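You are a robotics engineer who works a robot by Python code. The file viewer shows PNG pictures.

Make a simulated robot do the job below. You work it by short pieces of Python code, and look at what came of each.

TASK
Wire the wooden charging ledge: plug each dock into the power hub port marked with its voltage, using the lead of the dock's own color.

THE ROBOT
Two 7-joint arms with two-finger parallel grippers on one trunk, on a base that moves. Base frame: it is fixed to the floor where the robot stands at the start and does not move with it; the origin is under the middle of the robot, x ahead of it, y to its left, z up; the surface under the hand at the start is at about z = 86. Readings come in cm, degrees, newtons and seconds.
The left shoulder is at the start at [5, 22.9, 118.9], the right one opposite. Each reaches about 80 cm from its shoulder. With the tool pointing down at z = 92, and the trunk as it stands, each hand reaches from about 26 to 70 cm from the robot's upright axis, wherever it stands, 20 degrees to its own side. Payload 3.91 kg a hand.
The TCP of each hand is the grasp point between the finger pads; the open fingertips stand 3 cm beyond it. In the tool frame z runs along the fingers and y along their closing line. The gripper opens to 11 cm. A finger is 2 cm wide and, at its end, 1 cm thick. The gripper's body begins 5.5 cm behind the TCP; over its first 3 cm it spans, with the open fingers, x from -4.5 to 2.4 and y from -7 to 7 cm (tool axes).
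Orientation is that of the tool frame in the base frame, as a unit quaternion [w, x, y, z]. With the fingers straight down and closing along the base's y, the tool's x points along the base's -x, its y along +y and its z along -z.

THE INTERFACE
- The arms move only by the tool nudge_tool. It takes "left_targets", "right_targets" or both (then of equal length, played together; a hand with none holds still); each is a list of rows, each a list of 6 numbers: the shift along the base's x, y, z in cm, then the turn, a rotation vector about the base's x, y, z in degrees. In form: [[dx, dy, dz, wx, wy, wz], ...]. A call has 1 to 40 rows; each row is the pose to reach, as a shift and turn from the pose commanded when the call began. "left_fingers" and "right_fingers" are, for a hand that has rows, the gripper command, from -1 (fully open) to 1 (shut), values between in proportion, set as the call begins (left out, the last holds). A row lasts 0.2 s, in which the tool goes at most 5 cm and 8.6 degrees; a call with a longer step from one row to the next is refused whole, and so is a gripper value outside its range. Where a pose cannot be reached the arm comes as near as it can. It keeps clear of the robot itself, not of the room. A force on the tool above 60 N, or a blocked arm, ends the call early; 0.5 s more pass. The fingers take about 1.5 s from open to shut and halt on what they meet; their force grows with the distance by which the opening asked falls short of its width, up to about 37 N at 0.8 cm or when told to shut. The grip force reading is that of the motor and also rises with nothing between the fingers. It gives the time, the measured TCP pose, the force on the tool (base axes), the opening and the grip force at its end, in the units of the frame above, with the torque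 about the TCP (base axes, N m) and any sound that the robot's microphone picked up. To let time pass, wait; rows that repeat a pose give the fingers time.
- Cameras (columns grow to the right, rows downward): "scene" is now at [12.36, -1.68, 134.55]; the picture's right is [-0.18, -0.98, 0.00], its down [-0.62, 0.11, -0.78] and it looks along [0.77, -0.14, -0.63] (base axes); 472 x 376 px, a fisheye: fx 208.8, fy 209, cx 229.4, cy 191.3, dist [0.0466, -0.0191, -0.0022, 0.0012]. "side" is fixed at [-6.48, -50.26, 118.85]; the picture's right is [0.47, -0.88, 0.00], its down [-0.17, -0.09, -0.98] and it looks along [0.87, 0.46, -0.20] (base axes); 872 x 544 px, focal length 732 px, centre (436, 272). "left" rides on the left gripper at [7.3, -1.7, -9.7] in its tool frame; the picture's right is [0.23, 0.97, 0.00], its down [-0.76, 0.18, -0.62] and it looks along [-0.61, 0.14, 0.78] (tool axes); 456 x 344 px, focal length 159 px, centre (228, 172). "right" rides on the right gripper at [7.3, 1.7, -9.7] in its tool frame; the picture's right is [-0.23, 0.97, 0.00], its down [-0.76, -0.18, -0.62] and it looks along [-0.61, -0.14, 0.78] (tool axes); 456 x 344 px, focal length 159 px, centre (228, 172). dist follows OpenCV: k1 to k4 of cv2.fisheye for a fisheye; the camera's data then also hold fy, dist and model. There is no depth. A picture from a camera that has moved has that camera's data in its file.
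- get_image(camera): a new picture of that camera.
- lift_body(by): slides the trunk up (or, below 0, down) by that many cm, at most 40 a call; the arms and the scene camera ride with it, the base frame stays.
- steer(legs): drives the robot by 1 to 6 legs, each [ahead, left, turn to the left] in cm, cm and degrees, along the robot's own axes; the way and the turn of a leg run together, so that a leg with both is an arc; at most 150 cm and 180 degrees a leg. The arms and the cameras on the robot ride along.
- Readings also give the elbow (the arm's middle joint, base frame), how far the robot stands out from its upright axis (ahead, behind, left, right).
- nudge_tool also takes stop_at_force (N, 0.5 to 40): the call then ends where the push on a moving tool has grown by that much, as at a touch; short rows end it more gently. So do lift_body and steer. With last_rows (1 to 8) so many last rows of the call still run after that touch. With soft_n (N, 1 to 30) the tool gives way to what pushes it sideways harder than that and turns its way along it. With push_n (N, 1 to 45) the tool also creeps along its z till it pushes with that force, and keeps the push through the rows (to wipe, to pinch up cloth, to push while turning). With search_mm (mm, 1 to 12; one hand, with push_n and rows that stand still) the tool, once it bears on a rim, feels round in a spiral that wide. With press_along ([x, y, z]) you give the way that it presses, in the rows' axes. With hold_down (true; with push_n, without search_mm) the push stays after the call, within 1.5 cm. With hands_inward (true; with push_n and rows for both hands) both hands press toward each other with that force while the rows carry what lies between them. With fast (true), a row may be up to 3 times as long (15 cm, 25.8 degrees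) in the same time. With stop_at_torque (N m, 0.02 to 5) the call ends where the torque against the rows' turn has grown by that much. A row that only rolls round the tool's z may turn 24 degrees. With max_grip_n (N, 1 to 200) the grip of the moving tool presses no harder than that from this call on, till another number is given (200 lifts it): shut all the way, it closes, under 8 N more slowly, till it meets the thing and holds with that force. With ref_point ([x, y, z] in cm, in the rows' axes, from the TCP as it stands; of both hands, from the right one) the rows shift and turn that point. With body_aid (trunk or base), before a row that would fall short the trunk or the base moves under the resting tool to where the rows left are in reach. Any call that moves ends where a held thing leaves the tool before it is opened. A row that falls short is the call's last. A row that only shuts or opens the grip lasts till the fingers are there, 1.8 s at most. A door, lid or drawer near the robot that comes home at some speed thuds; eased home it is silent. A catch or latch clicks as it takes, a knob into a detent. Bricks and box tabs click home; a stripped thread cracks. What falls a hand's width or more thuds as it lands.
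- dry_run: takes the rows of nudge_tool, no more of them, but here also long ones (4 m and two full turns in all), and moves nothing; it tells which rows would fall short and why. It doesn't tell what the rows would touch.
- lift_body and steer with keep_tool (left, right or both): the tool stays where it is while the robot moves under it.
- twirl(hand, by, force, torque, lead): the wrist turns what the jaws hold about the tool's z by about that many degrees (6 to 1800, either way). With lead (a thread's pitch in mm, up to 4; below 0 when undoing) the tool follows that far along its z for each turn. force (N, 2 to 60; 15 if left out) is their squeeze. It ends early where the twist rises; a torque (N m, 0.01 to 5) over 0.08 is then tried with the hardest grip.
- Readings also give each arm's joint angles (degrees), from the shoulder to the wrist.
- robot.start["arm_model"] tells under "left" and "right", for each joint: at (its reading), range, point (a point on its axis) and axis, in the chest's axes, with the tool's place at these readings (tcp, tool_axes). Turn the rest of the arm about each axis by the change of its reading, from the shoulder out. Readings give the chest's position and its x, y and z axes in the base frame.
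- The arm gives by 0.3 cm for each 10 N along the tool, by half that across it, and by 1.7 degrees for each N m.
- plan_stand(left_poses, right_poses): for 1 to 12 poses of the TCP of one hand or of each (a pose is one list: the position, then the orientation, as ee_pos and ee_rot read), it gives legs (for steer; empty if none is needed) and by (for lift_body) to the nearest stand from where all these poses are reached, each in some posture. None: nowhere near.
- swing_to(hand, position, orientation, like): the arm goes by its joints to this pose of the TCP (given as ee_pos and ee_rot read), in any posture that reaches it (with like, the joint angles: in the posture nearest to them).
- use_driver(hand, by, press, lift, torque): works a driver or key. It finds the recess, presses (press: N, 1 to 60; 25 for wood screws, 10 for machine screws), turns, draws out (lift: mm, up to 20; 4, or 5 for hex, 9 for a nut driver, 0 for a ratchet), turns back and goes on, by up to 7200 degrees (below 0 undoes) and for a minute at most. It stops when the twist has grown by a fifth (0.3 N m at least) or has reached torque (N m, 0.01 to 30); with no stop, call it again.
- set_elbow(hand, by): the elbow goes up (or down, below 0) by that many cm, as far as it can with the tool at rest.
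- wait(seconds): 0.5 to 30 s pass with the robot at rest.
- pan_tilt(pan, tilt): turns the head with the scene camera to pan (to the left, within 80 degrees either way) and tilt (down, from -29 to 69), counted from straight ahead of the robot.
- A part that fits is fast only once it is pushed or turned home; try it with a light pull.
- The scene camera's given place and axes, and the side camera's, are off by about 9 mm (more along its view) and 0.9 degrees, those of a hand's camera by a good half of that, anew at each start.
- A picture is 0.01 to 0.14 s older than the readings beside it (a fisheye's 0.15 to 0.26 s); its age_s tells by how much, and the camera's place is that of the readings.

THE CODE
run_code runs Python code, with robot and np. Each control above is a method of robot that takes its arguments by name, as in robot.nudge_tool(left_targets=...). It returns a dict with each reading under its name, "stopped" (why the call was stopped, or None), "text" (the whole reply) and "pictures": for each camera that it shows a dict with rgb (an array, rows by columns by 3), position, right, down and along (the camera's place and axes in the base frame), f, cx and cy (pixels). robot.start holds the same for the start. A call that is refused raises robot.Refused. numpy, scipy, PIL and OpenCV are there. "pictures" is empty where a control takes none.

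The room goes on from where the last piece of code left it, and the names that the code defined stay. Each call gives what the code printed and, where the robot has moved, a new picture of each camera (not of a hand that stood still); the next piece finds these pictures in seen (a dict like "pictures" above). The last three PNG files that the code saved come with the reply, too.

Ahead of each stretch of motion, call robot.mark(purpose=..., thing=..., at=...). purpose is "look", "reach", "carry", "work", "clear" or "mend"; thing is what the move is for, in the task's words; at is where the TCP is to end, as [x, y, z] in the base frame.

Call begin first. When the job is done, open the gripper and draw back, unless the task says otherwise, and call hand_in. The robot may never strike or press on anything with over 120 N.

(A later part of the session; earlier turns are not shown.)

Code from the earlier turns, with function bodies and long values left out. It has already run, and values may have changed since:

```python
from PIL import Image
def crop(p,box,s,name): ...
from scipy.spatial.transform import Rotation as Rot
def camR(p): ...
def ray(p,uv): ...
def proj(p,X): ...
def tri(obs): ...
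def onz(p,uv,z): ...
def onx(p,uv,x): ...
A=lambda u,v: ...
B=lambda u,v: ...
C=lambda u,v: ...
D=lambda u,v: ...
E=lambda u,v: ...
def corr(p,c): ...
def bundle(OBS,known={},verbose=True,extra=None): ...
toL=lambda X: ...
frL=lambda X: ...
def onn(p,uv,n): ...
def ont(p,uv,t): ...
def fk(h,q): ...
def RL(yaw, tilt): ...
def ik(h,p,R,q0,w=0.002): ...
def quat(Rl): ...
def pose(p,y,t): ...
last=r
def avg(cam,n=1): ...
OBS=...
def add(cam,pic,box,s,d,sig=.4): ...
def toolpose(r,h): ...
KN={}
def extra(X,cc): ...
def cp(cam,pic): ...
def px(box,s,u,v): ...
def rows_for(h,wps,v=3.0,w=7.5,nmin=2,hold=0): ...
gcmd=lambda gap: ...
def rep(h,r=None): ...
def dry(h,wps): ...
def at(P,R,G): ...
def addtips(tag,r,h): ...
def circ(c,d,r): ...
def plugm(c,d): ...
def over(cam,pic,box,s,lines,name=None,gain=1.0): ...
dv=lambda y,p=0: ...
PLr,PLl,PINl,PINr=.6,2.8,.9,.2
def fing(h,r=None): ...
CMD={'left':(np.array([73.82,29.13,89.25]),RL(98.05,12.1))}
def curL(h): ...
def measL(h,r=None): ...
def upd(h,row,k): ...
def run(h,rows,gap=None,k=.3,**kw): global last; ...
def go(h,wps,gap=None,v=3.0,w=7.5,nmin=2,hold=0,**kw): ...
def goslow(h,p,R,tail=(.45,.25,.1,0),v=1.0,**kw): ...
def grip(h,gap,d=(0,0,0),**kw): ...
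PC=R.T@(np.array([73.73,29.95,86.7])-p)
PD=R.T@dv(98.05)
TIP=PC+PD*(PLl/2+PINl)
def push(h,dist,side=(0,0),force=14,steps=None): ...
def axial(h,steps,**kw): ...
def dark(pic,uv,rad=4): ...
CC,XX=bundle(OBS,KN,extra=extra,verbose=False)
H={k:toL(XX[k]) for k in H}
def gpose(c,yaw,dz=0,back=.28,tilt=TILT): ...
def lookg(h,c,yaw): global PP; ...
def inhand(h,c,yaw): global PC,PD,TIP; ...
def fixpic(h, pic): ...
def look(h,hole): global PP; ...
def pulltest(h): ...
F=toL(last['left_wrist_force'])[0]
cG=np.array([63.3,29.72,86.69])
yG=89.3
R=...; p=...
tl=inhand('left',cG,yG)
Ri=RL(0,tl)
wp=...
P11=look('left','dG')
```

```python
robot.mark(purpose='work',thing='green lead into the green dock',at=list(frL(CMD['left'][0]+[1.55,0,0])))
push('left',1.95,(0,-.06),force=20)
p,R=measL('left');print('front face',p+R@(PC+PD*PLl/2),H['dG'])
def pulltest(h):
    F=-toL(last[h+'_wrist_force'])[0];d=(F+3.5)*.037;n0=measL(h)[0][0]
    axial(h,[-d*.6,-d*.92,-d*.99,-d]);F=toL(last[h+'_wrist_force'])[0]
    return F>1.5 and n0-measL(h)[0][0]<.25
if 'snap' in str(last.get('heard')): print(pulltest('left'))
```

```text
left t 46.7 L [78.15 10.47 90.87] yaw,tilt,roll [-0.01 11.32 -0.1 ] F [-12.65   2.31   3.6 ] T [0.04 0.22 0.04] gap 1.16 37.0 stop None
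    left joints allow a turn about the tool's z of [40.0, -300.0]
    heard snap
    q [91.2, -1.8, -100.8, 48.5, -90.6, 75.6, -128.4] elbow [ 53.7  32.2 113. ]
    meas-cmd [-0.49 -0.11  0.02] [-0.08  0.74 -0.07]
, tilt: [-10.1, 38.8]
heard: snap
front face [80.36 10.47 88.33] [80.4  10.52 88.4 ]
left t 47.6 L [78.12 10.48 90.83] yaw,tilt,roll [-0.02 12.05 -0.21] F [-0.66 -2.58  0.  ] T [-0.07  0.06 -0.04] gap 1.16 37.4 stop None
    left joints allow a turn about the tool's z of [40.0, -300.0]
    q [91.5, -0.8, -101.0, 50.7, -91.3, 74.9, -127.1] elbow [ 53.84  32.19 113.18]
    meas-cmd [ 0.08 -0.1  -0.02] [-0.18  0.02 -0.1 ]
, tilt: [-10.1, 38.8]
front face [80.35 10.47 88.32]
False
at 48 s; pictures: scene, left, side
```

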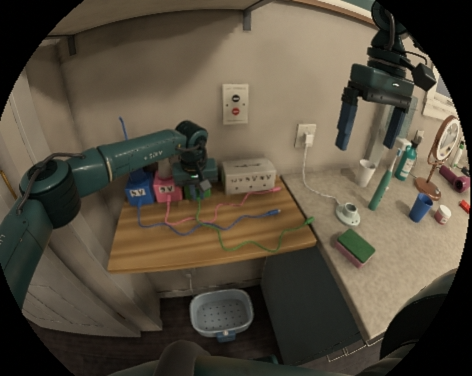

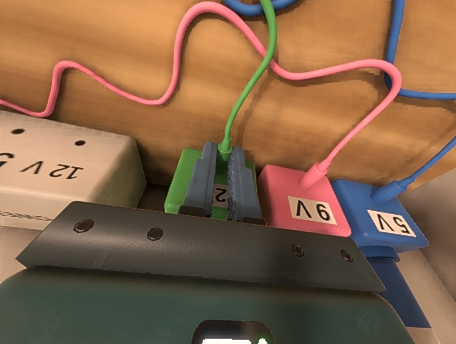

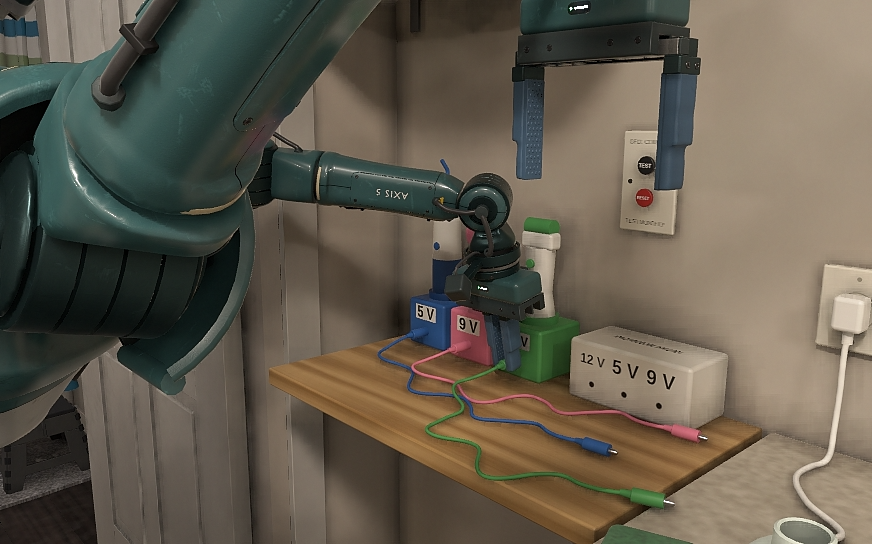

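```python
axial('left',[-.07,-.12])
F=toL(last['left_wrist_force'])[0]
P12={'left':avg('left',2)}
if F>1.5:
    p,R=CMD['left']
    robot.mark(purpose='clear',thing='green lead, dock end',at=list(frL([62,21,104])))
    grip('left',2.9,k=.1)
    go('left',[(p+[-1.4,0,2.4],R),(np.array([62,21,104]),RL(0,12))],k=.2)
    R13=last;P13={c:avg(c,3) for c in('left','right','side','scene')}
    crop(P13['side'],(560,370,740,530),7,'a.png')
    crop(P13['right'],(215,85,335,205),9,'b.png')
    crop(P13['left'],(0,0,300,220),4,'c.png')
```

```text
left t 48.4 L [78.09 10.48 90.82] yaw,tilt,roll [-0.13 12.29 -0.27] F [ 4.45 -3.17  0.2 ] T [-0.09 -0.08 -0.07] gap 1.15 36.5 stop None
    left joints allow a turn about the tool's z of [40.0, -300.0]
    q [91.6, -0.5, -101.1, 51.5, -91.6, 74.6, -126.5] elbow [ 53.75  32.7  112.98]
    meas-cmd [ 0.17 -0.1  -0.03] [-0.24 -0.23 -0.22]
, tilt: [-10.1, 38.8]
front face [80.34 10.46 88.32]
left t 49.3 L [77.96 10.44 90.81] yaw,tilt,roll [-0.13 12.29 -0.27] F [0.15 0.16 0.  ] T [-0.   -0.02 -0.01] gap 2.84 0.1 stop None
    left_mean force [-0.04, -0.29, 0.05]
    right_mean force [0.45, 0.04, 0.06]
    left joints allow a turn about the tool's z of [40.0, -300.0]
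    q [91.6, -0.7, -101.2, 51.2, -91.6, 74.6, -126.7] elbow [ 53.61  32.74 113.15]
    meas-cmd [ 0.04 -0.14 -0.04] [-0.24 -0.23 -0.22]
left t 51.8 L [ 61.89  20.98 103.85] yaw,tilt,roll [ 0.08 12.03 -0.1 ] F [0.23 0.83 0.6 ] T [-0.02 -0.01  0.03] gap 2.84 0.1 stop None
    left joints allow a turn about the tool's z of [60.0, -280.0]
    q [108.9, 32.0, -93.9, 108.2, -84.5, 87.9, -103.9] elbow [ 49.18  49.77 120.98]
    meas-cmd [-0.11 -0.02 -0.15] [-0.1  -0.03  0.06]
at 52 s; pictures: scene, left, side, a.png, b.png, c.png
```

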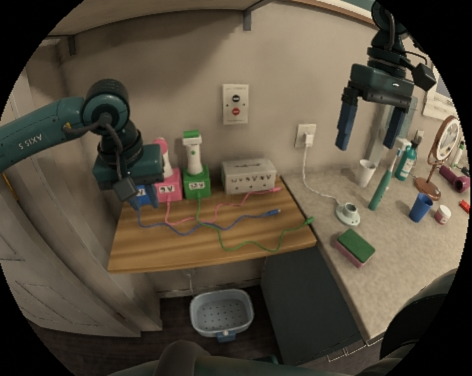

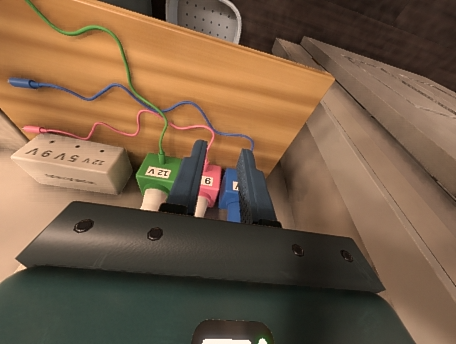

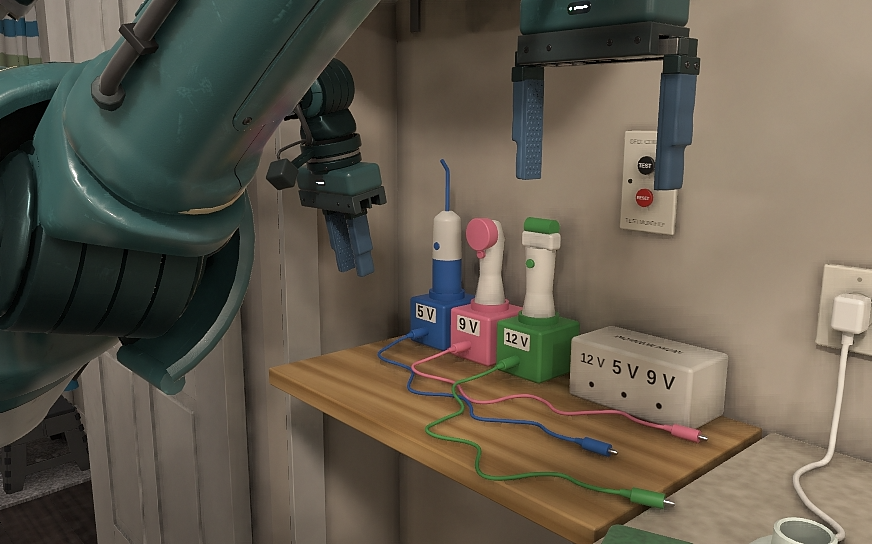

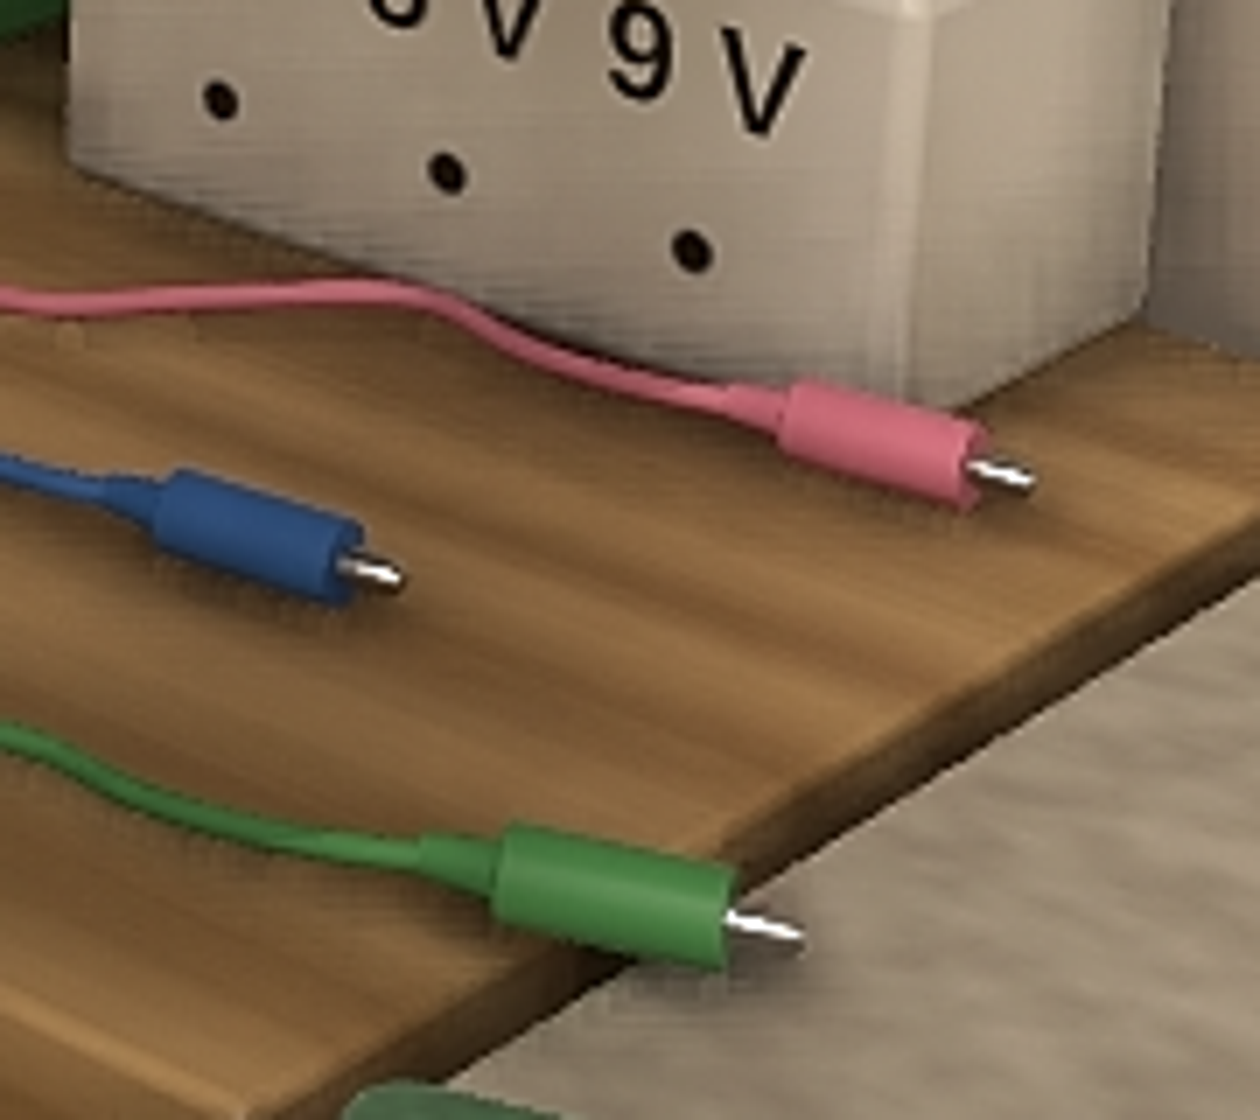

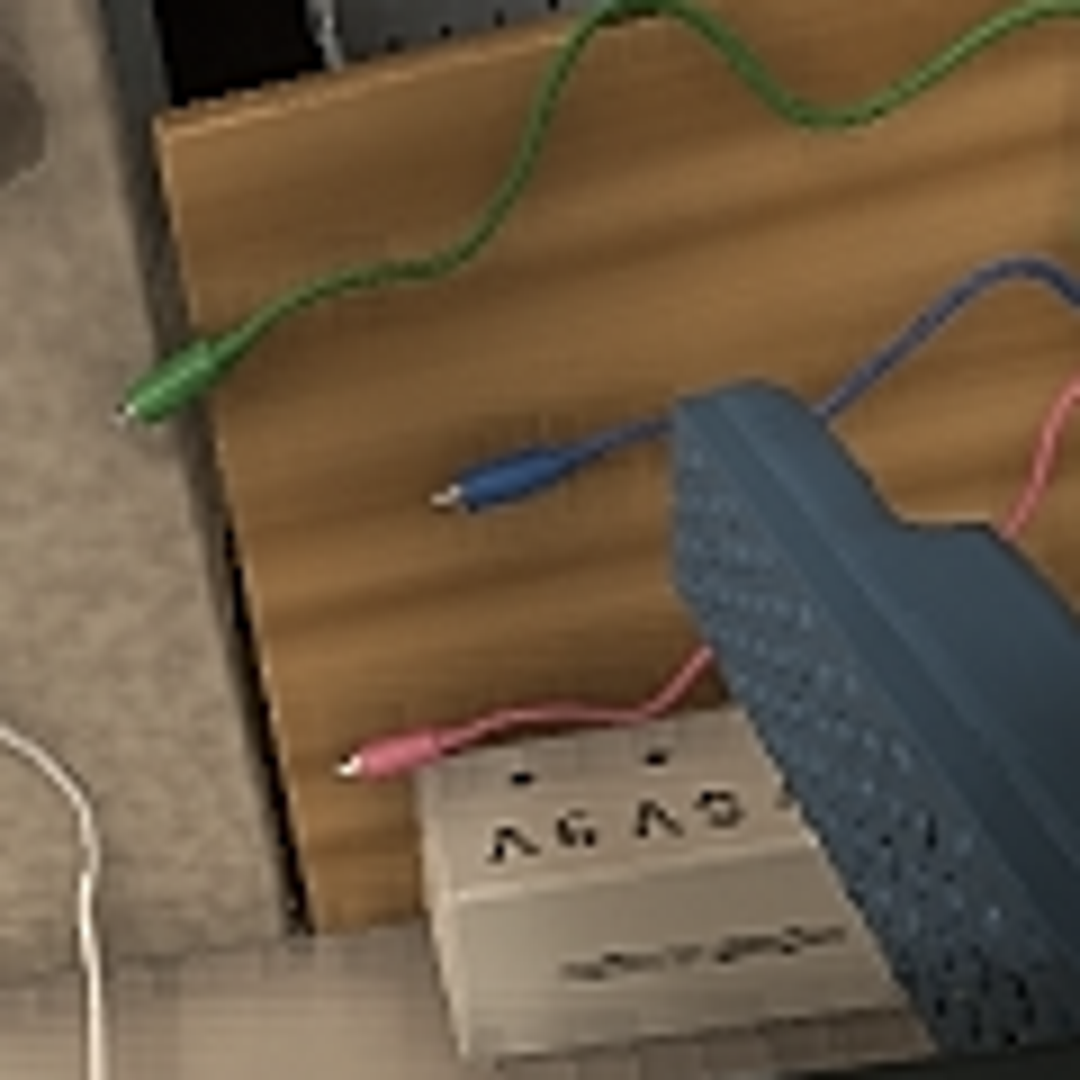

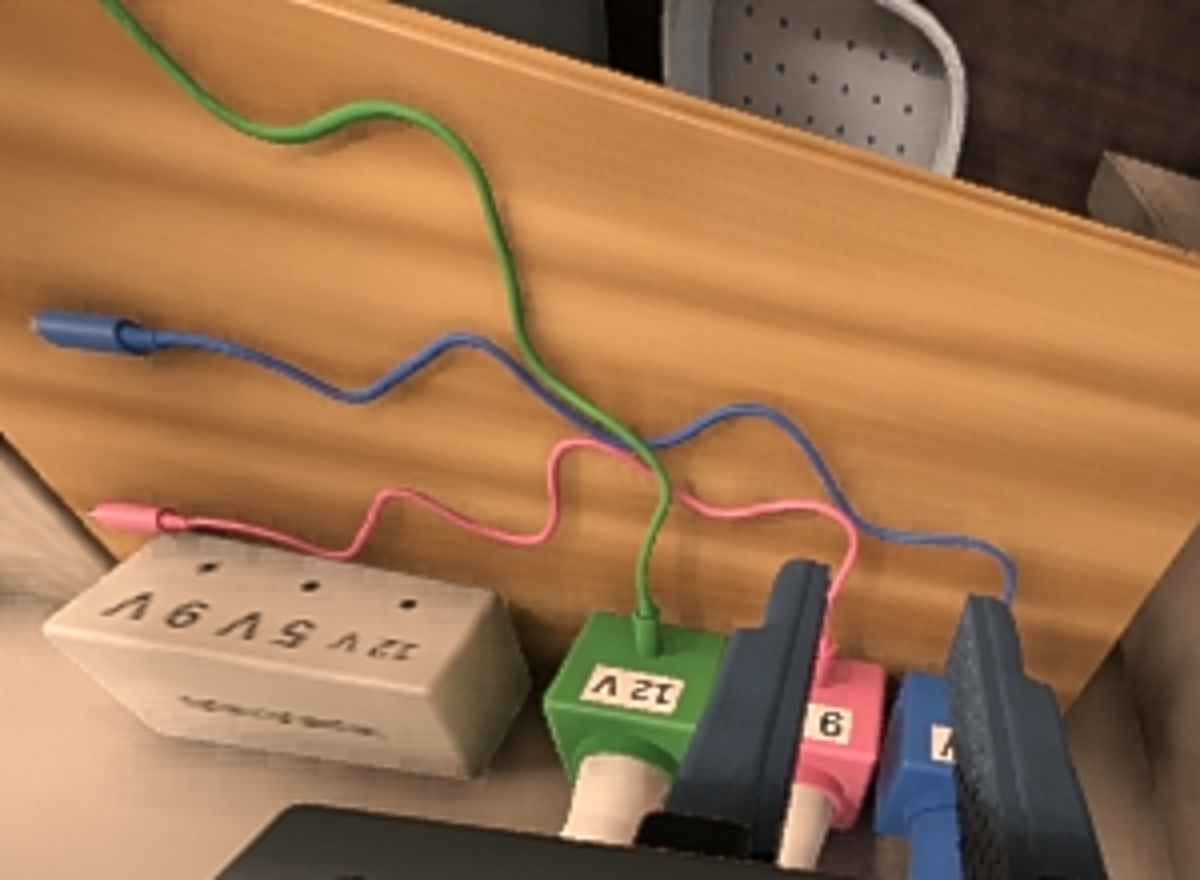

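```python
for P,ks in((P11,('h12','h5')),(P13,('h12','h5','h9'))):
    for k in ks:
        e=proj(cp('left',P['left']),XX[k]);m=dark(P['left'],e,7 if P is P11 else 4);print(k,e,m)
        OBS.append((k,'left',P['left'],m,1.0 if P is P11 else .6))
CC,XX=bundle(OBS,KN,extra=extra,verbose=False);H={k:toL(XX[k]) for k in H};print(H)
s_=cp('side',P13['side']);r_=cp('right',P13['right'])
for k,(a,b,c),(d,e) in(('g',((505,870),(729,917),(803,937)),((205,366),(117,418))),('b',((172,511),(345,563),(404,578)),((533,469),(432,501))),('p',((798,420),(972,466),(1034,482)),((430,747),(337,770)))):
    Q=[toL(onz(s_,px((560,370),7,*x),86.7)) for x in(a,b,c)]+[toL(onz(r_,px((215,85),9,*x),86.7)) for x in(d,e)]
    print(k,Q,np.linalg.norm(Q[1]-Q[0]),np.linalg.norm(Q[2]-Q[1]),np.degrees(np.arctan2(*(Q[2]-Q[0])[1::-1])),np.degrees(np.arctan2(*(Q[4]-Q[3])[1::-1])))
st=toL(last['chest position']);print(st)
pg=gpose([64.6,-18.5,86.7],-70,9)
qa=np.array(last['right_joint angles'])
qb,e=ik('right',pg[0]-st,pg[1],np.array([100,45,-105,90,-85,88,-50.]));print(qb,e)
for u in np.linspace(0,1,9):
    p,R,PJ=fk('right',qa+(qb-qa)*u);print(p+st,R[:,2],'elbow',PJ[3]+st,'wrist',PJ[5]+st)
dry('right',[pg,gpose([64.6,-18.5,86.7],-70,0)])
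```

```text
h12 [ 86.31 154.25] [ 86.49 153.95]
h5 [ 28.86 143.82] [ 29.45 143.57]
h12 [102.6  151.07] [102.12 151.05]
h5 [ 78.1  146.55] [ 77.68 146.63]
h9 [ 52.43 141.77] [ 52.18 141.9 ]
{'dB': array([80.45, 28.39, 88.4 ]), 'dP': array([80.43, 19.49, 88.39]), 'dG': array([80.39, 10.52, 88.39]), 'h12': array([80.3 , -1.46, 88.4 ]), 'h5': array([80.28, -5.95, 88.39]), 'h9': array([ 80.22, -10.46,  88.41])}
g [array([ 63.99, -17.71,  86.7 ]), array([ 65.04, -20.24,  86.7 ]), array([ 65.29, -21.11,  86.7 ]), array([ 64.17, -18.15,  86.7 ]), array([ 65.15, -21.01,  86.7 ])] 2.7360356104523196 0.9043450488679806 -69.0335901882391 -71.12913302749774
b [array([69.5 , -8.51, 86.7 ]), array([ 69.93, -11.22,  86.7 ]), array([ 70.15, -12.06,  86.7 ]), array([69.63, -9.09, 86.7 ]), array([ 70.01, -12.17,  86.7 ])] 2.7394486872898804 0.8722051394868641 -79.72031787972571 -82.93173248208814
p [array([ 79.29, -12.96,  86.7 ]), array([ 79.72, -15.58,  86.7 ]), array([ 79.88, -16.48,  86.7 ]), array([ 79.54, -13.19,  86.7 ]), array([ 79.82, -16.5 ,  86.7 ])] 2.654679462024582 0.9152197832460928 -80.50172045135685 -85.05045249766872
[ 17.79  12.11 112.67]
[ 107.5    54.83 -104.87  104.49  -91.01   92.79  -61.87] 0.0002497801665237646
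[ 54.91 -18.4  117.57] [-0.  0. -1.] elbow [ 29.44 -33.84 132.41] wrist [ 54.9  -18.42 136.57]
[ 53.47 -26.65 116.23] [ 0.06  0.06 -1.  ] elbow [ 24.39 -37.19 128.97] wrist [ 52.24 -27.69 135.16]
[ 52.15 -31.82 112.34] [ 0.1   0.14 -0.99] elbow [ 21.59 -39.71 123.97] wrist [ 50.32 -34.45 131.06]
[ 52.27 -33.34 107.11] [ 0.09  0.23 -0.97] elbow [ 21.44 -41.27 118.56] wrist [ 50.47 -37.67 125.52]
[ 54.04 -31.53 102.18] [ 0.06  0.29 -0.95] elbow [ 23.83 -41.82 113.97] wrist [ 52.83 -37.07 120.31]
[ 56.77 -27.51  98.69] [ 0.02  0.29 -0.96] elbow [ 28.11 -41.37 111.23] wrist [ 56.46 -33.1  116.84]
[ 59.57 -22.85  96.97] [-0.02  0.21 -0.98] elbow [ 33.25 -40.   110.99] wrist [ 59.92 -26.9  115.53]
[ 62.05 -19.16  96.83] [-0.01  0.04 -1.  ] elbow [ 38.07 -37.84 113.38] wrist [ 62.15 -20.01 115.81]
[ 64.32 -17.72  98.26] [ 0.07 -0.2  -0.98] elbow [ 41.49 -35.02 118.03] wrist [ 62.96 -14.02 116.85]
every row is in reach
at 52 s; pictures: scene, side
```

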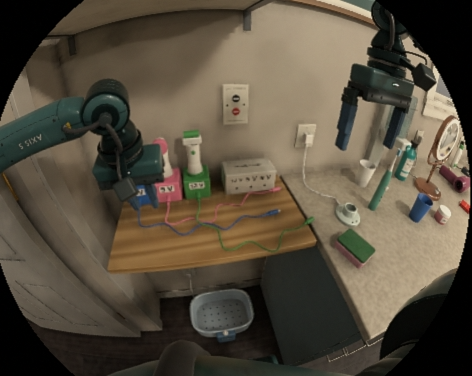

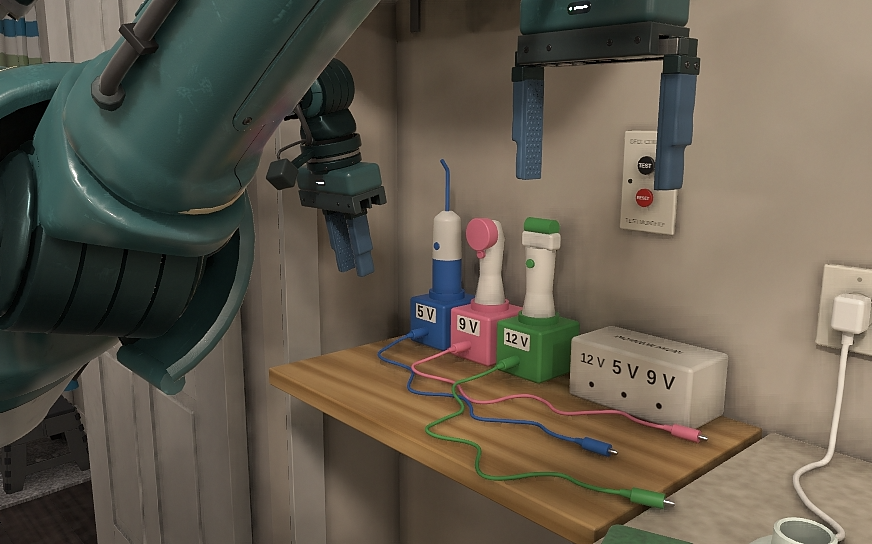

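```python
c_=cp('scene',P13['scene'])
print('brush base',toL(tri([(c_,(372,208)),(r_,(151,146))])[0]),'top',toL(tri([(c_,(404,143)),(r_,(100,203))])[0]),'charger',toL(tri([(c_,(349,209)),(r_,(185,139))])[0]),'sponge',toL(tri([(c_,(356,245)),(r_,(187,78))])[0]))
route=[gpose([64.6,-19,86.7],-70,6),gpose([64.6,-19,86.7],-70),gpose([79.3,-1.45,88.4],0),gpose([69.7,-10,86.7],-81),gpose([79.3,-5.95,88.4],0),gpose([79.6,-15.3,86.7],-85,tilt=0),gpose([76,-14,86.7],-85,tilt=8),gpose([79.3,-10.45,88.4],0,tilt=8)]
p0,R0=CMD['right']
rows=[list(np.r_[frL(p-p0),frL(np.degrees(Rot.from_matrix(R@R0.T).as_rotvec()))]) for p,R in route]
print(robot.dry_run(right_targets=rows)['text'])
```

```text
brush base [ 64.33 -44.18  86.07] top [ 59.43 -37.27 112.91] charger [ 63.81 -32.43  88.46] sponge [ 51.05 -26.1   88.95]
right hand would fall short: row 3, 4, 5, 6, 7, 8 (row 3: joint 1, 2 at its end (1 is at the shoulder); short by 12.3 cm and 39.0 degrees; another posture of the arm reaches the last pose; with body_aid the robot looks for a place from which the rows are in reach)
at 52 s; pictures: scene, side
```

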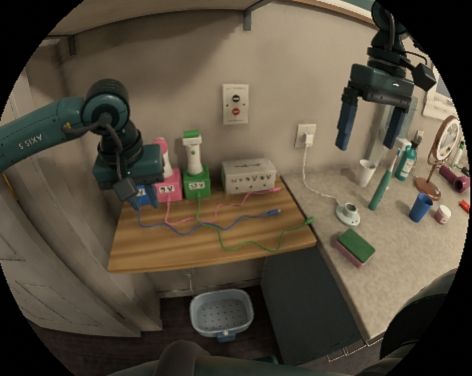

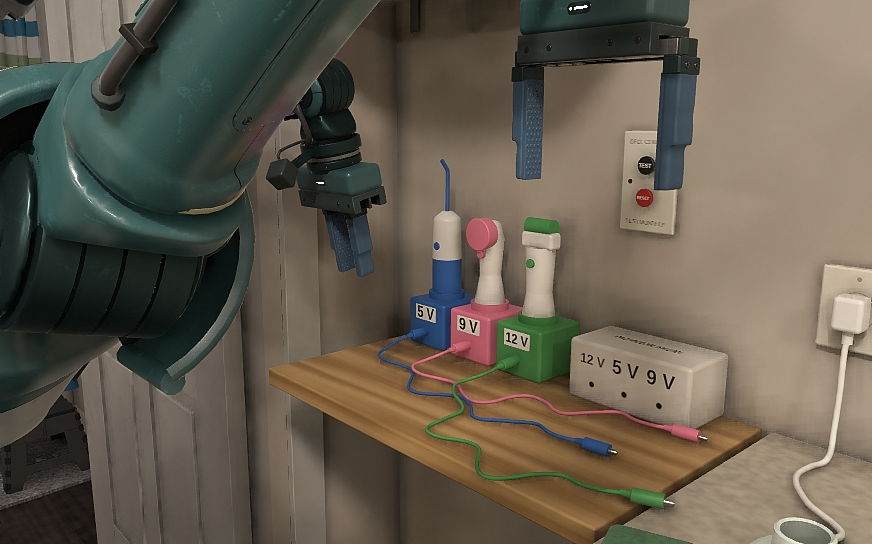

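```python
Ls=[[np.array([64.3,-44.2,z]) for z in np.linspace(85,108,6)]]
a=over('scene',P13['scene'],(330,120,450,240),6,Ls);b=over('right',P13['right'],(60,115,180,235),6,Ls)
Image.fromarray(np.hstack([np.array(a),np.array(b)])).save('a.png')
GP=np.array([[x,y,z] for x in(-4.5,2.4) for y in(-7,7) for z in(-5.5,-11)]+[[0,7,3],[0,-7,3],[10,4,-10],[10,-1,-10]]+[[5*np.cos(a),5*np.sin(a),-19] for a in np.arange(0,6.2,.8)])
pg=gpose([64.6,-19,86.7],-70,7)
for q0 in([107,55,-105,104,-91,93,-62],[120,42,-120,104,-80,100,-40],[128,30,-135,104,-70,105,-25]):
    qb,e=ik('right',pg[0]-st,pg[1],np.array(q0,float));print(qb,e)
    m=99;zz=999;tt=0
    for u in np.linspace(0,1,30):
        p,R,PJ=fk('right',qa+(qb-qa)*u);X=p+st+GP@R.T
        d=np.sqrt((X[:,0]-64.3)**2+(X[:,1]+44.2)**2+np.clip(X[:,2]-109,0,None)**2);m=min(m,d.min());zz=min(zz,X[:,2].min());tt=min(tt,(p+st)[1])
    print('clear',m,'lowest',zz,'tmin',tt,'elbow',PJ[3]+st)
```

```text
[ 105.44   55.59 -105.82  104.77  -92.98   90.56  -61.93] 4.069562476332e-05
clear 9.578236390161214 lowest 91.94604830705018 tmin -33.585131967547916 elbow [ 41.36 -35.28 117.23]
[ 116.01   52.99 -119.79  104.77  -87.87   83.67  -61.88] 0.000331773125645766
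clear 9.926252444097559 lowest 91.5026936019864 tmin -32.998833291623775 elbow [ 41.25 -34.5  120.57]
[ 124.26   49.28 -131.34  104.77  -82.92   77.13  -62.41] 0.0005535079074201918
clear 9.680951781695326 lowest 91.02633096967426 tmin -32.3297952562188 elbow [ 41.19 -33.31 123.61]
at 52 s; pictures: a.png
```

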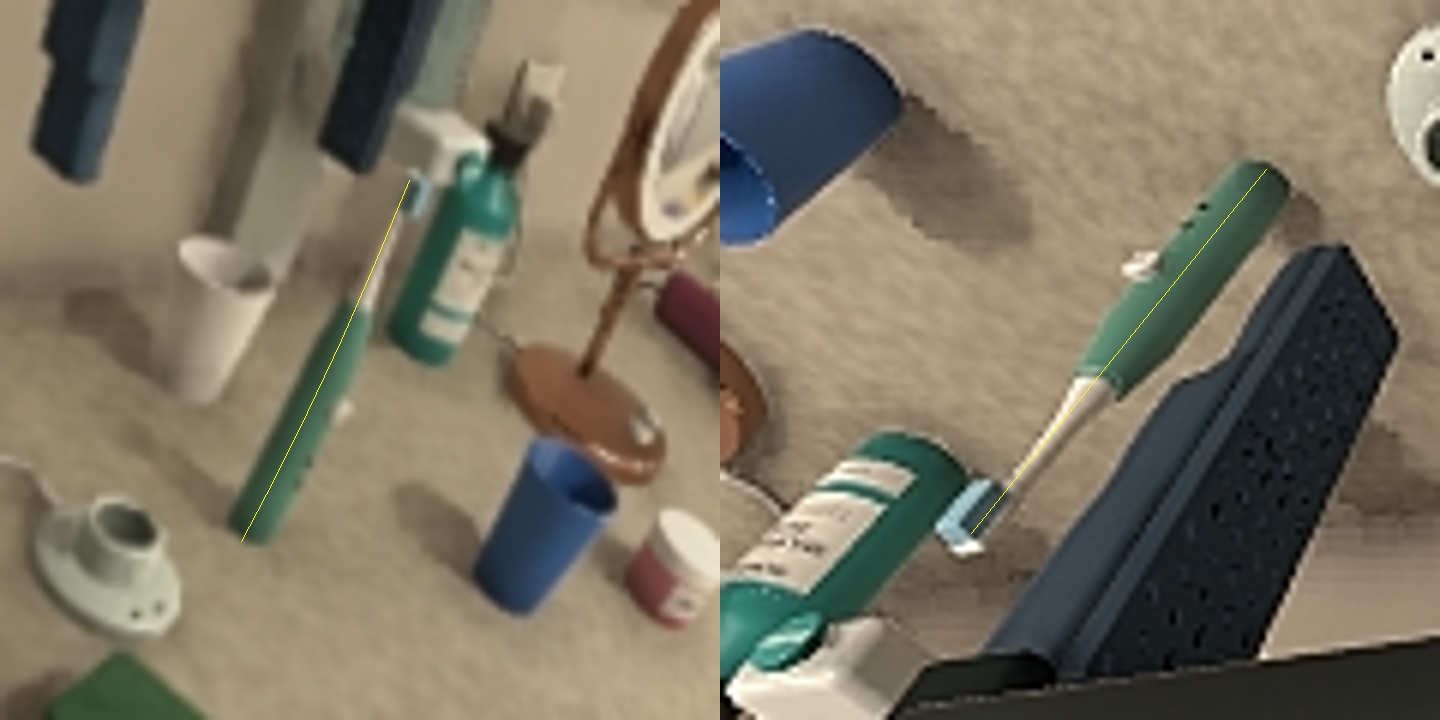

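```python
cG=np.array([64.5,-19.0,86.7]);yG=-69.5
pg=gpose(cG+[0,.5,0],yG,10)
qb,e=ik('right',pg[0]-st,pg[1],np.array([108,54,-108,104,-90,91,-62.]))
robot.mark(purpose='reach',thing='green lead, hub end',at=list(frL(gpose(cG,yG)[0])))
last=robot.swing_to(hand='right',position=[float(x) for x in frL(pg[0])],orientation=[float(x) for x in quat(pg[1])],like=[float(x) for x in qb]);rep('right')
CMD['right']=pg;upd('right',np.zeros(6),.5)
R14=last;P14={c:avg(c,3) for c in('right','side')}
crop(P14['right'],(130,20,400,220),5,'a.png')
```

```text
right t 56.4 L [ 64.16 -17.81  99.33] yaw,tilt,roll [-69.5   12.26  -0.14] F [-0.38 -0.14 -0.3 ] T [-0.02 -0.04 -0.01] gap 10.99 0.1 stop None
    q [107.2, 54.7, -102.8, 104.4, -90.9, 94.7, -62.6] elbow [ 41.4  -34.82 117.89]
    meas-cmd [-0.05 -0.08  0.07] [-0.29  0.03 -0.02]
at 56 s; pictures: scene, right, side, a.png
```

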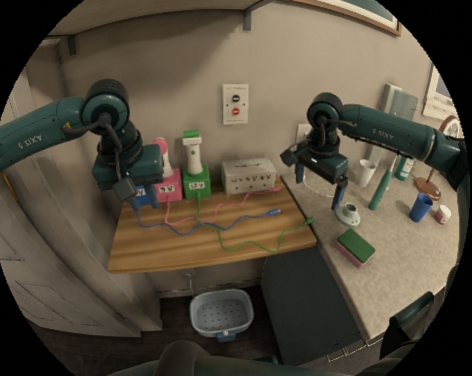

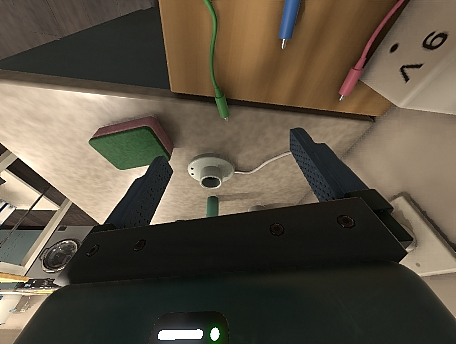

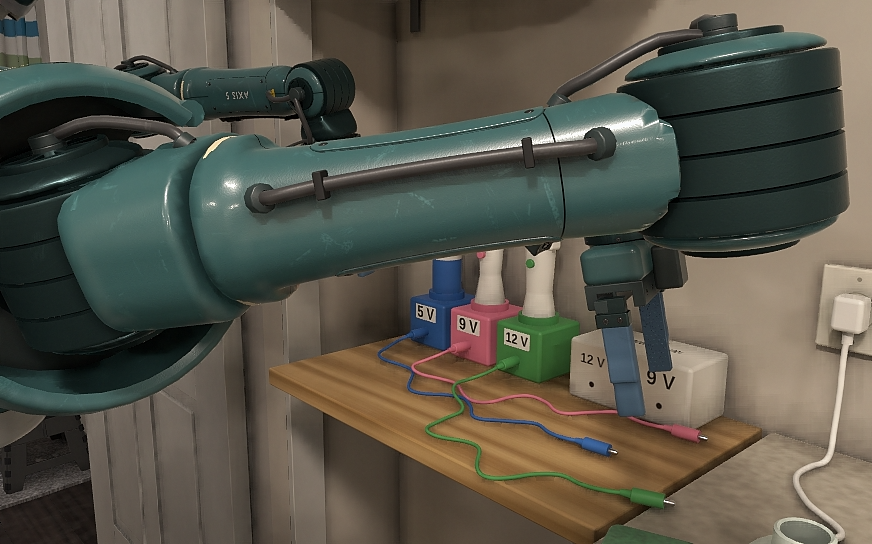

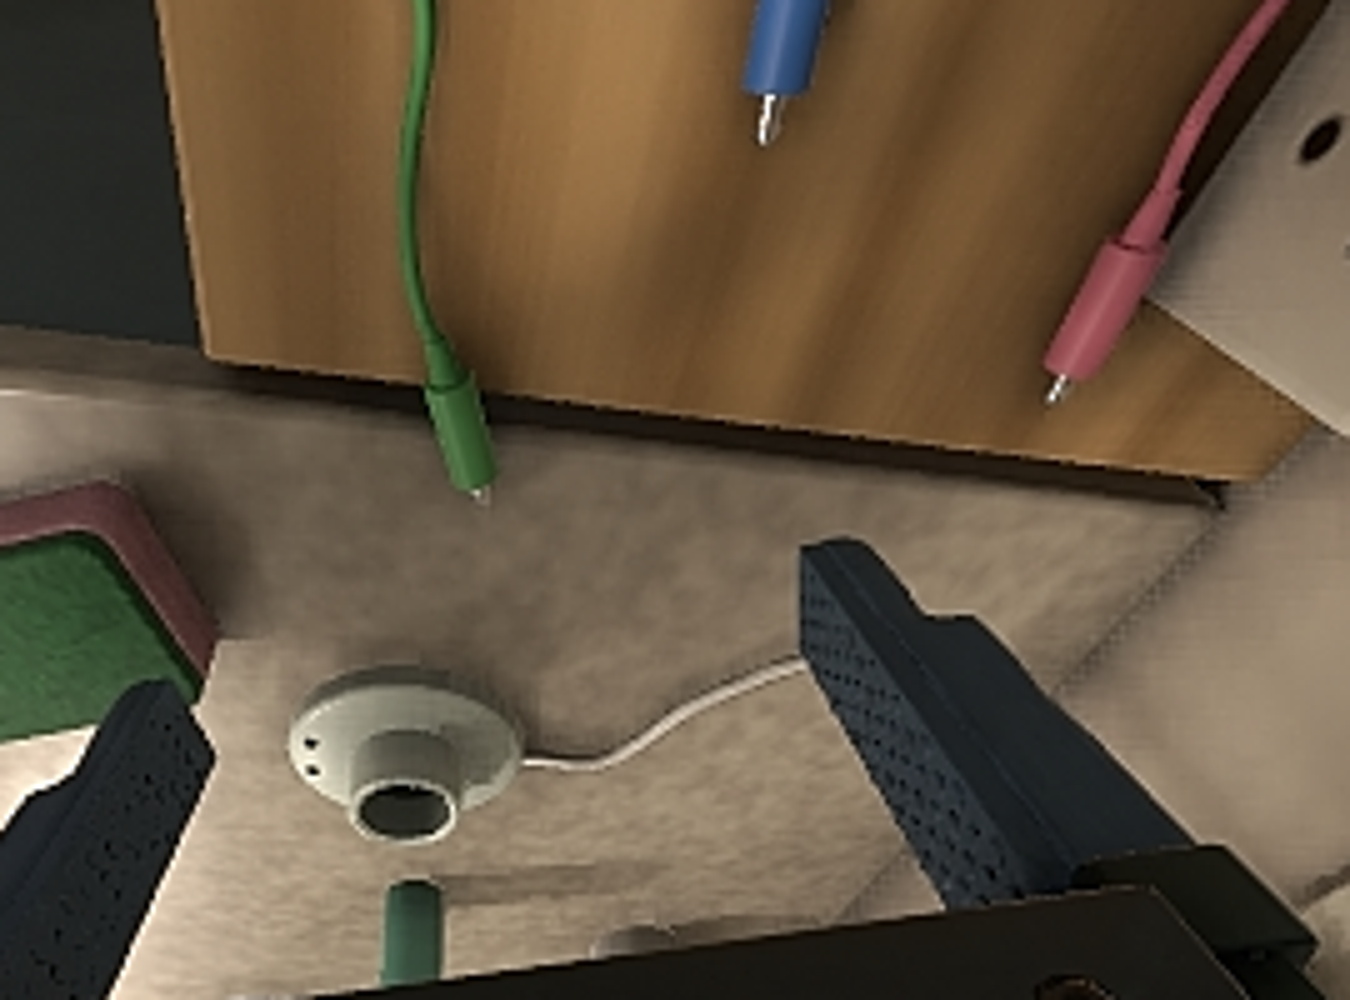

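```python
add('side',P13['side'],(560,370),7,{'gT':(803,937),'bT':(404,578),'pT':(1034,482),'gF':(729,917),'bF':(345,563),'pF':(972,466),'gC':(616,894),'pC':(883,443)},.35)
add('right',P13['right'],(215,85),9,{'gT':(115,419),'bT':(432,501),'pT':(336,770),'gC':(172,387),'pC':(397,754)},.5)
add('right',P14['right'],(130,20),5,{'gT':(485,505),'bT':(765,146),'pT':(1051,406),'gF':(474,474),'bF':(776,96),'pF':(1070,369),'gC':(462,431),'pC':(1104,310),'h9':(1321,139),'ledgeFR':(206,357)},.6)
def extra(X,cc):
    z=np.array([X[k][2] for k in('dB','dP','dG','h12','h5','h9')]);z2=np.array([X[k][2] for k in('pL','bL','gL','pR','bR','gR','bT','pT','bF','pF','pC')])
    return np.r_[(z-z.mean())/.03,(z2-z2.mean())/.05]
CC,XX=bundle(OBS,KN,extra=extra);H={k:toL(XX[k]) for k in H};print(H)
for k in('gT','gF','gC','bT','bF','pT','pF','pC','ledgeFR'):print(k,toL(XX[k]))
r14=cp('right',P14['right'])
print('hub corner',toL(onz(r14,px((130,20),5,1140,297),86.1)),toL(onz(r14,px((130,20),5,1312,416),86.1)))
cG=toL(XX['gC'])
Ls=plugm(cG,dv(-69.5))+plugm(toL(XX['pC']),dv(-83))+plugm(toL(XX['bF'])-1.4*dv(-81),dv(-81))
over('right',P14['right'],(200,0,400,130),7,Ls,'a.png');over('side',P14['side'],(570,415,720,520),9,Ls,'b.png')
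```

```text
side [ 0.15 -0.05 -0.56 -0.3   0.38 -0.12]
scene [ 0.38 -0.33  0.69 -0.26  0.2   0.62]
left [ 0.39 -0.47  0.36  0.22  0.2   0.24]
right [ 0.38 -0.11  0.32  0.19 -0.71 -0.28]
res ledgeFR right [-0.77  0.79]
res ledgeFR left [-0.55 -0.89]
res left1_1_-1 side [-2.41 -0.27]
res right1_1_1 side [ 1.14 -0.06]
res right1_-1_1 side [ 1.63 -0.18]
res right1_1_-1 side [-1.09  0.06]
res left1_1_-1 left [ 2.17 -0.14]
res left1_-1_-1 left [ 1.57 -0.16]
res right1_-1_-1 right [1.49 0.46]
res l2_1_1 left [-1.46 -1.04]
res l2_-1_1 left [-1.56  1.63]
res pL left [0.42 1.33]
res gL left [-0.16  1.29]
res l2_1_1 side [1.03 0.19]
res dB left [-0.04 -1.02]
res dG left [-0.17  1.13]
res ledgeFR right [ 0.92 -0.67]
{'dB': array([80.47, 28.39, 88.4 ]), 'dP': array([80.42, 19.45, 88.39]), 'dG': array([80.38, 10.47, 88.39]), 'h12': array([80.26, -1.52, 88.39]), 'h5': array([80.24, -6.01, 88.39]), 'h9': array([ 80.13, -10.54,  88.41])}
gT [ 65.19 -21.16  86.69]
gF [ 64.86 -20.33  86.73]
gC [ 64.36 -19.07  86.72]
bT [ 69.94 -12.21  86.76]
bF [ 69.78 -11.36  86.75]
pT [ 79.68 -16.62  86.75]
pF [ 79.54 -15.7   86.74]
pC [ 79.42 -14.33  86.71]
ledgeFR [ 57.86 -18.18  85.75]
hub corner [ 80.62 -14.13  86.1 ] [ 87.87 -16.37  86.1 ]
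at 56 s; pictures: a.png, b.png
```

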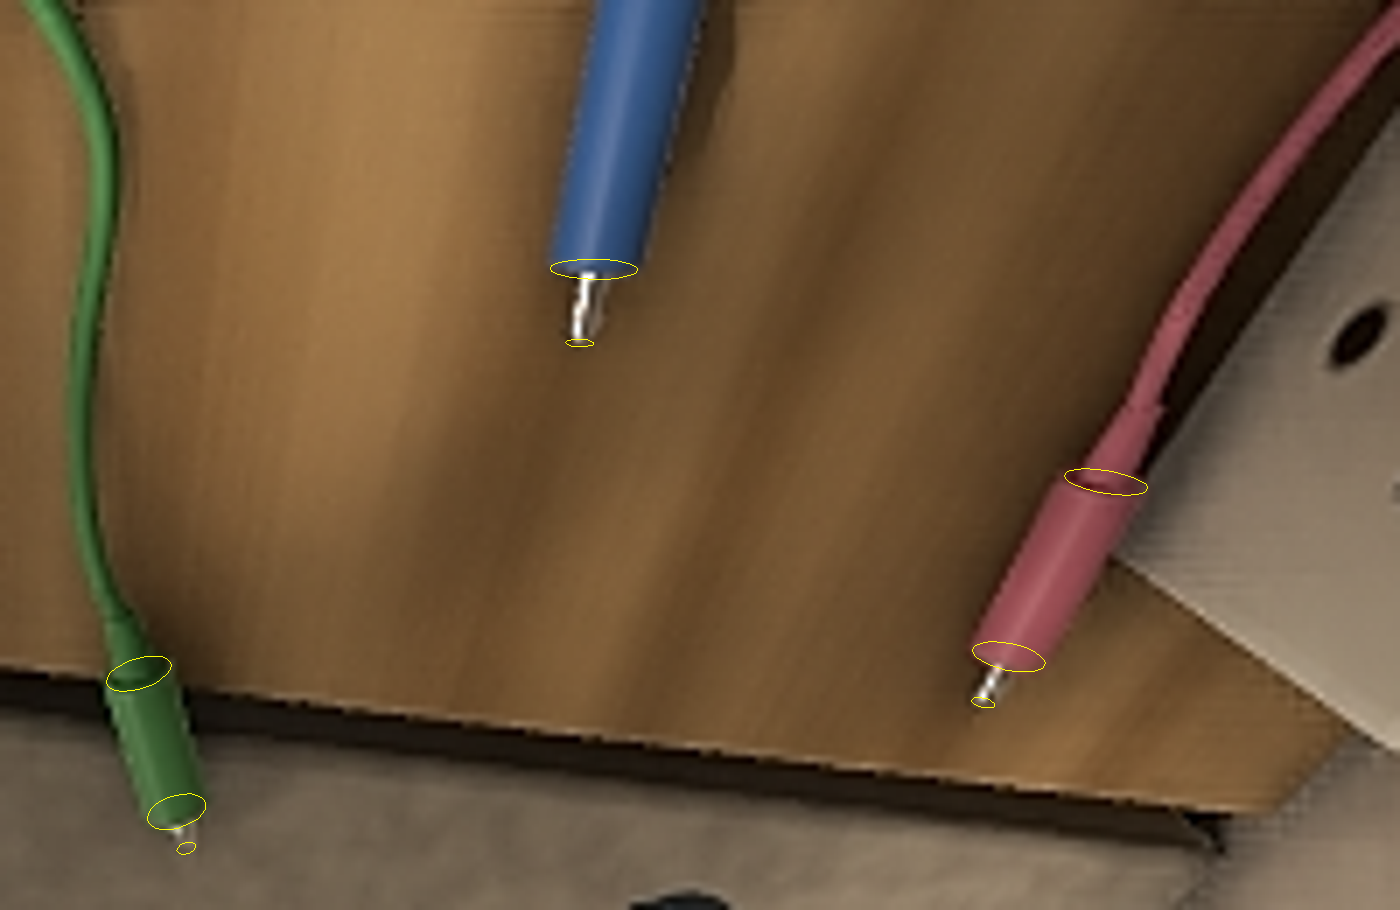

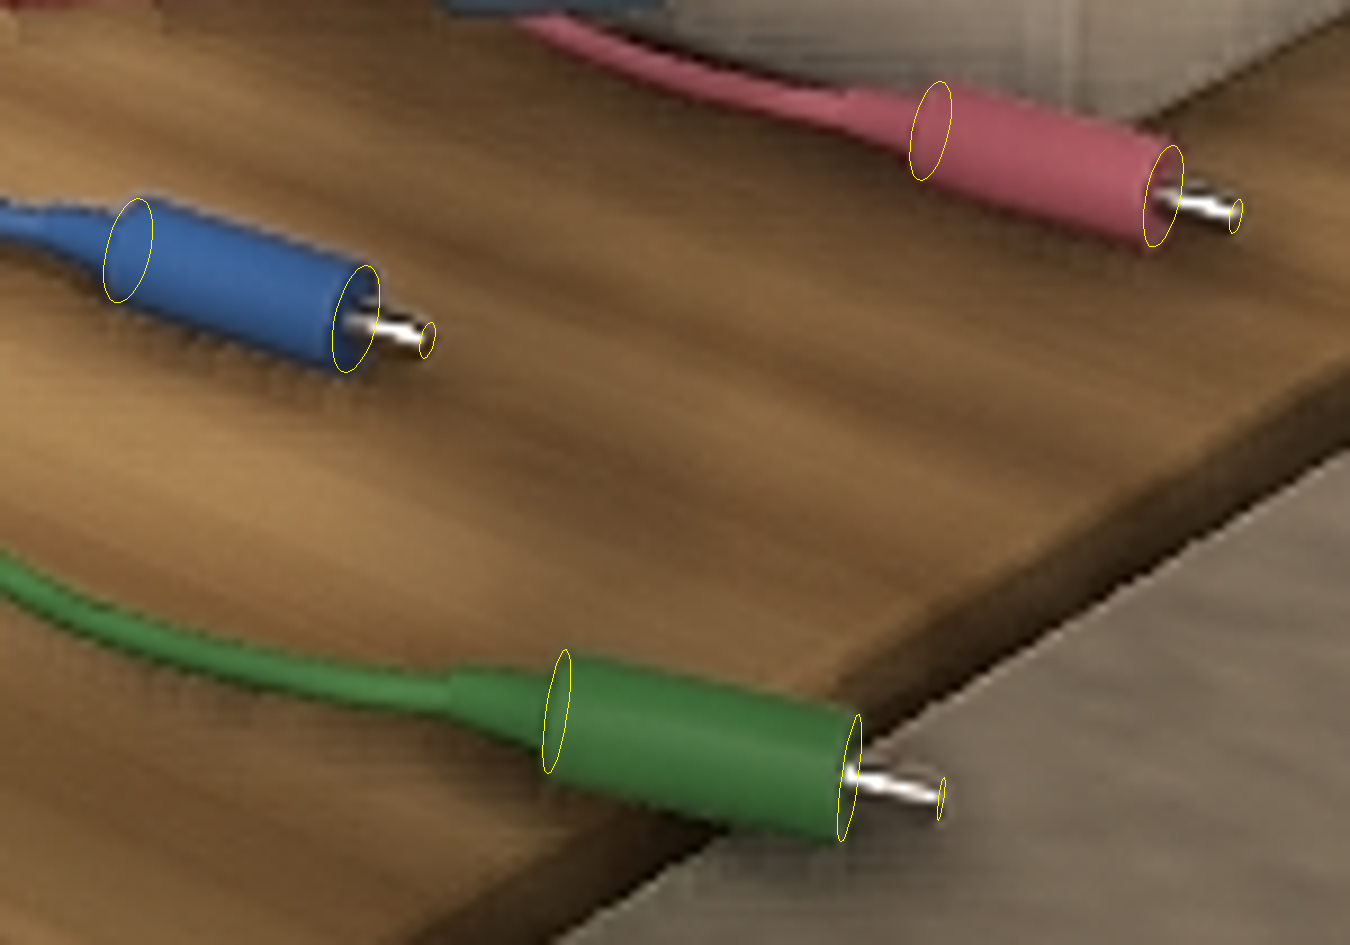

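```python
yG=-69.3
go('right',[gpose(cG,yG,1.8)],gap=3.0,v=1.7,k=.25)
goslow('right',*gpose(cG,yG,-.03),stop_at_force=5,k=.2)
R15=last;P15=lookg('right',cG,yG)
```

```text
right t 58.0 L [ 64.05 -18.22  91.01] yaw,tilt,roll [-69.6   11.93   0.04] F [ 0.14 -0.38 -0.7 ] T [-0.02 -0.02  0.01] gap 3.06 0.1 stop None
    right joints allow a turn about the tool's z of [230.0, -110.0]
    q [99.6, 55.4, -108.0, 105.1, -97.8, 84.7, -60.6] elbow [ 41.34 -35.45 115.2 ]
    meas-cmd [-0.02  0.08 -0.08] [ 0.08 -0.01 -0.29]
right t 59.4 L [ 64.02 -18.33  89.15] yaw,tilt,roll [-69.18  11.78  -0.  ] F [-0.01  0.32 -0.1 ] T [-0.01 -0.01  0.01] gap 3.06 0.0 stop None
    right joints allow a turn about the tool's z of [230.0, -110.0]
    q [97.6, 55.2, -108.7, 104.7, -99.5, 82.6, -60.6] elbow [ 41.95 -35.3  114.5 ]
    meas-cmd [-0.05 -0.03 -0.11] [0.21 0.08 0.11]
at 59 s; pictures: scene, right, side, a.png
```

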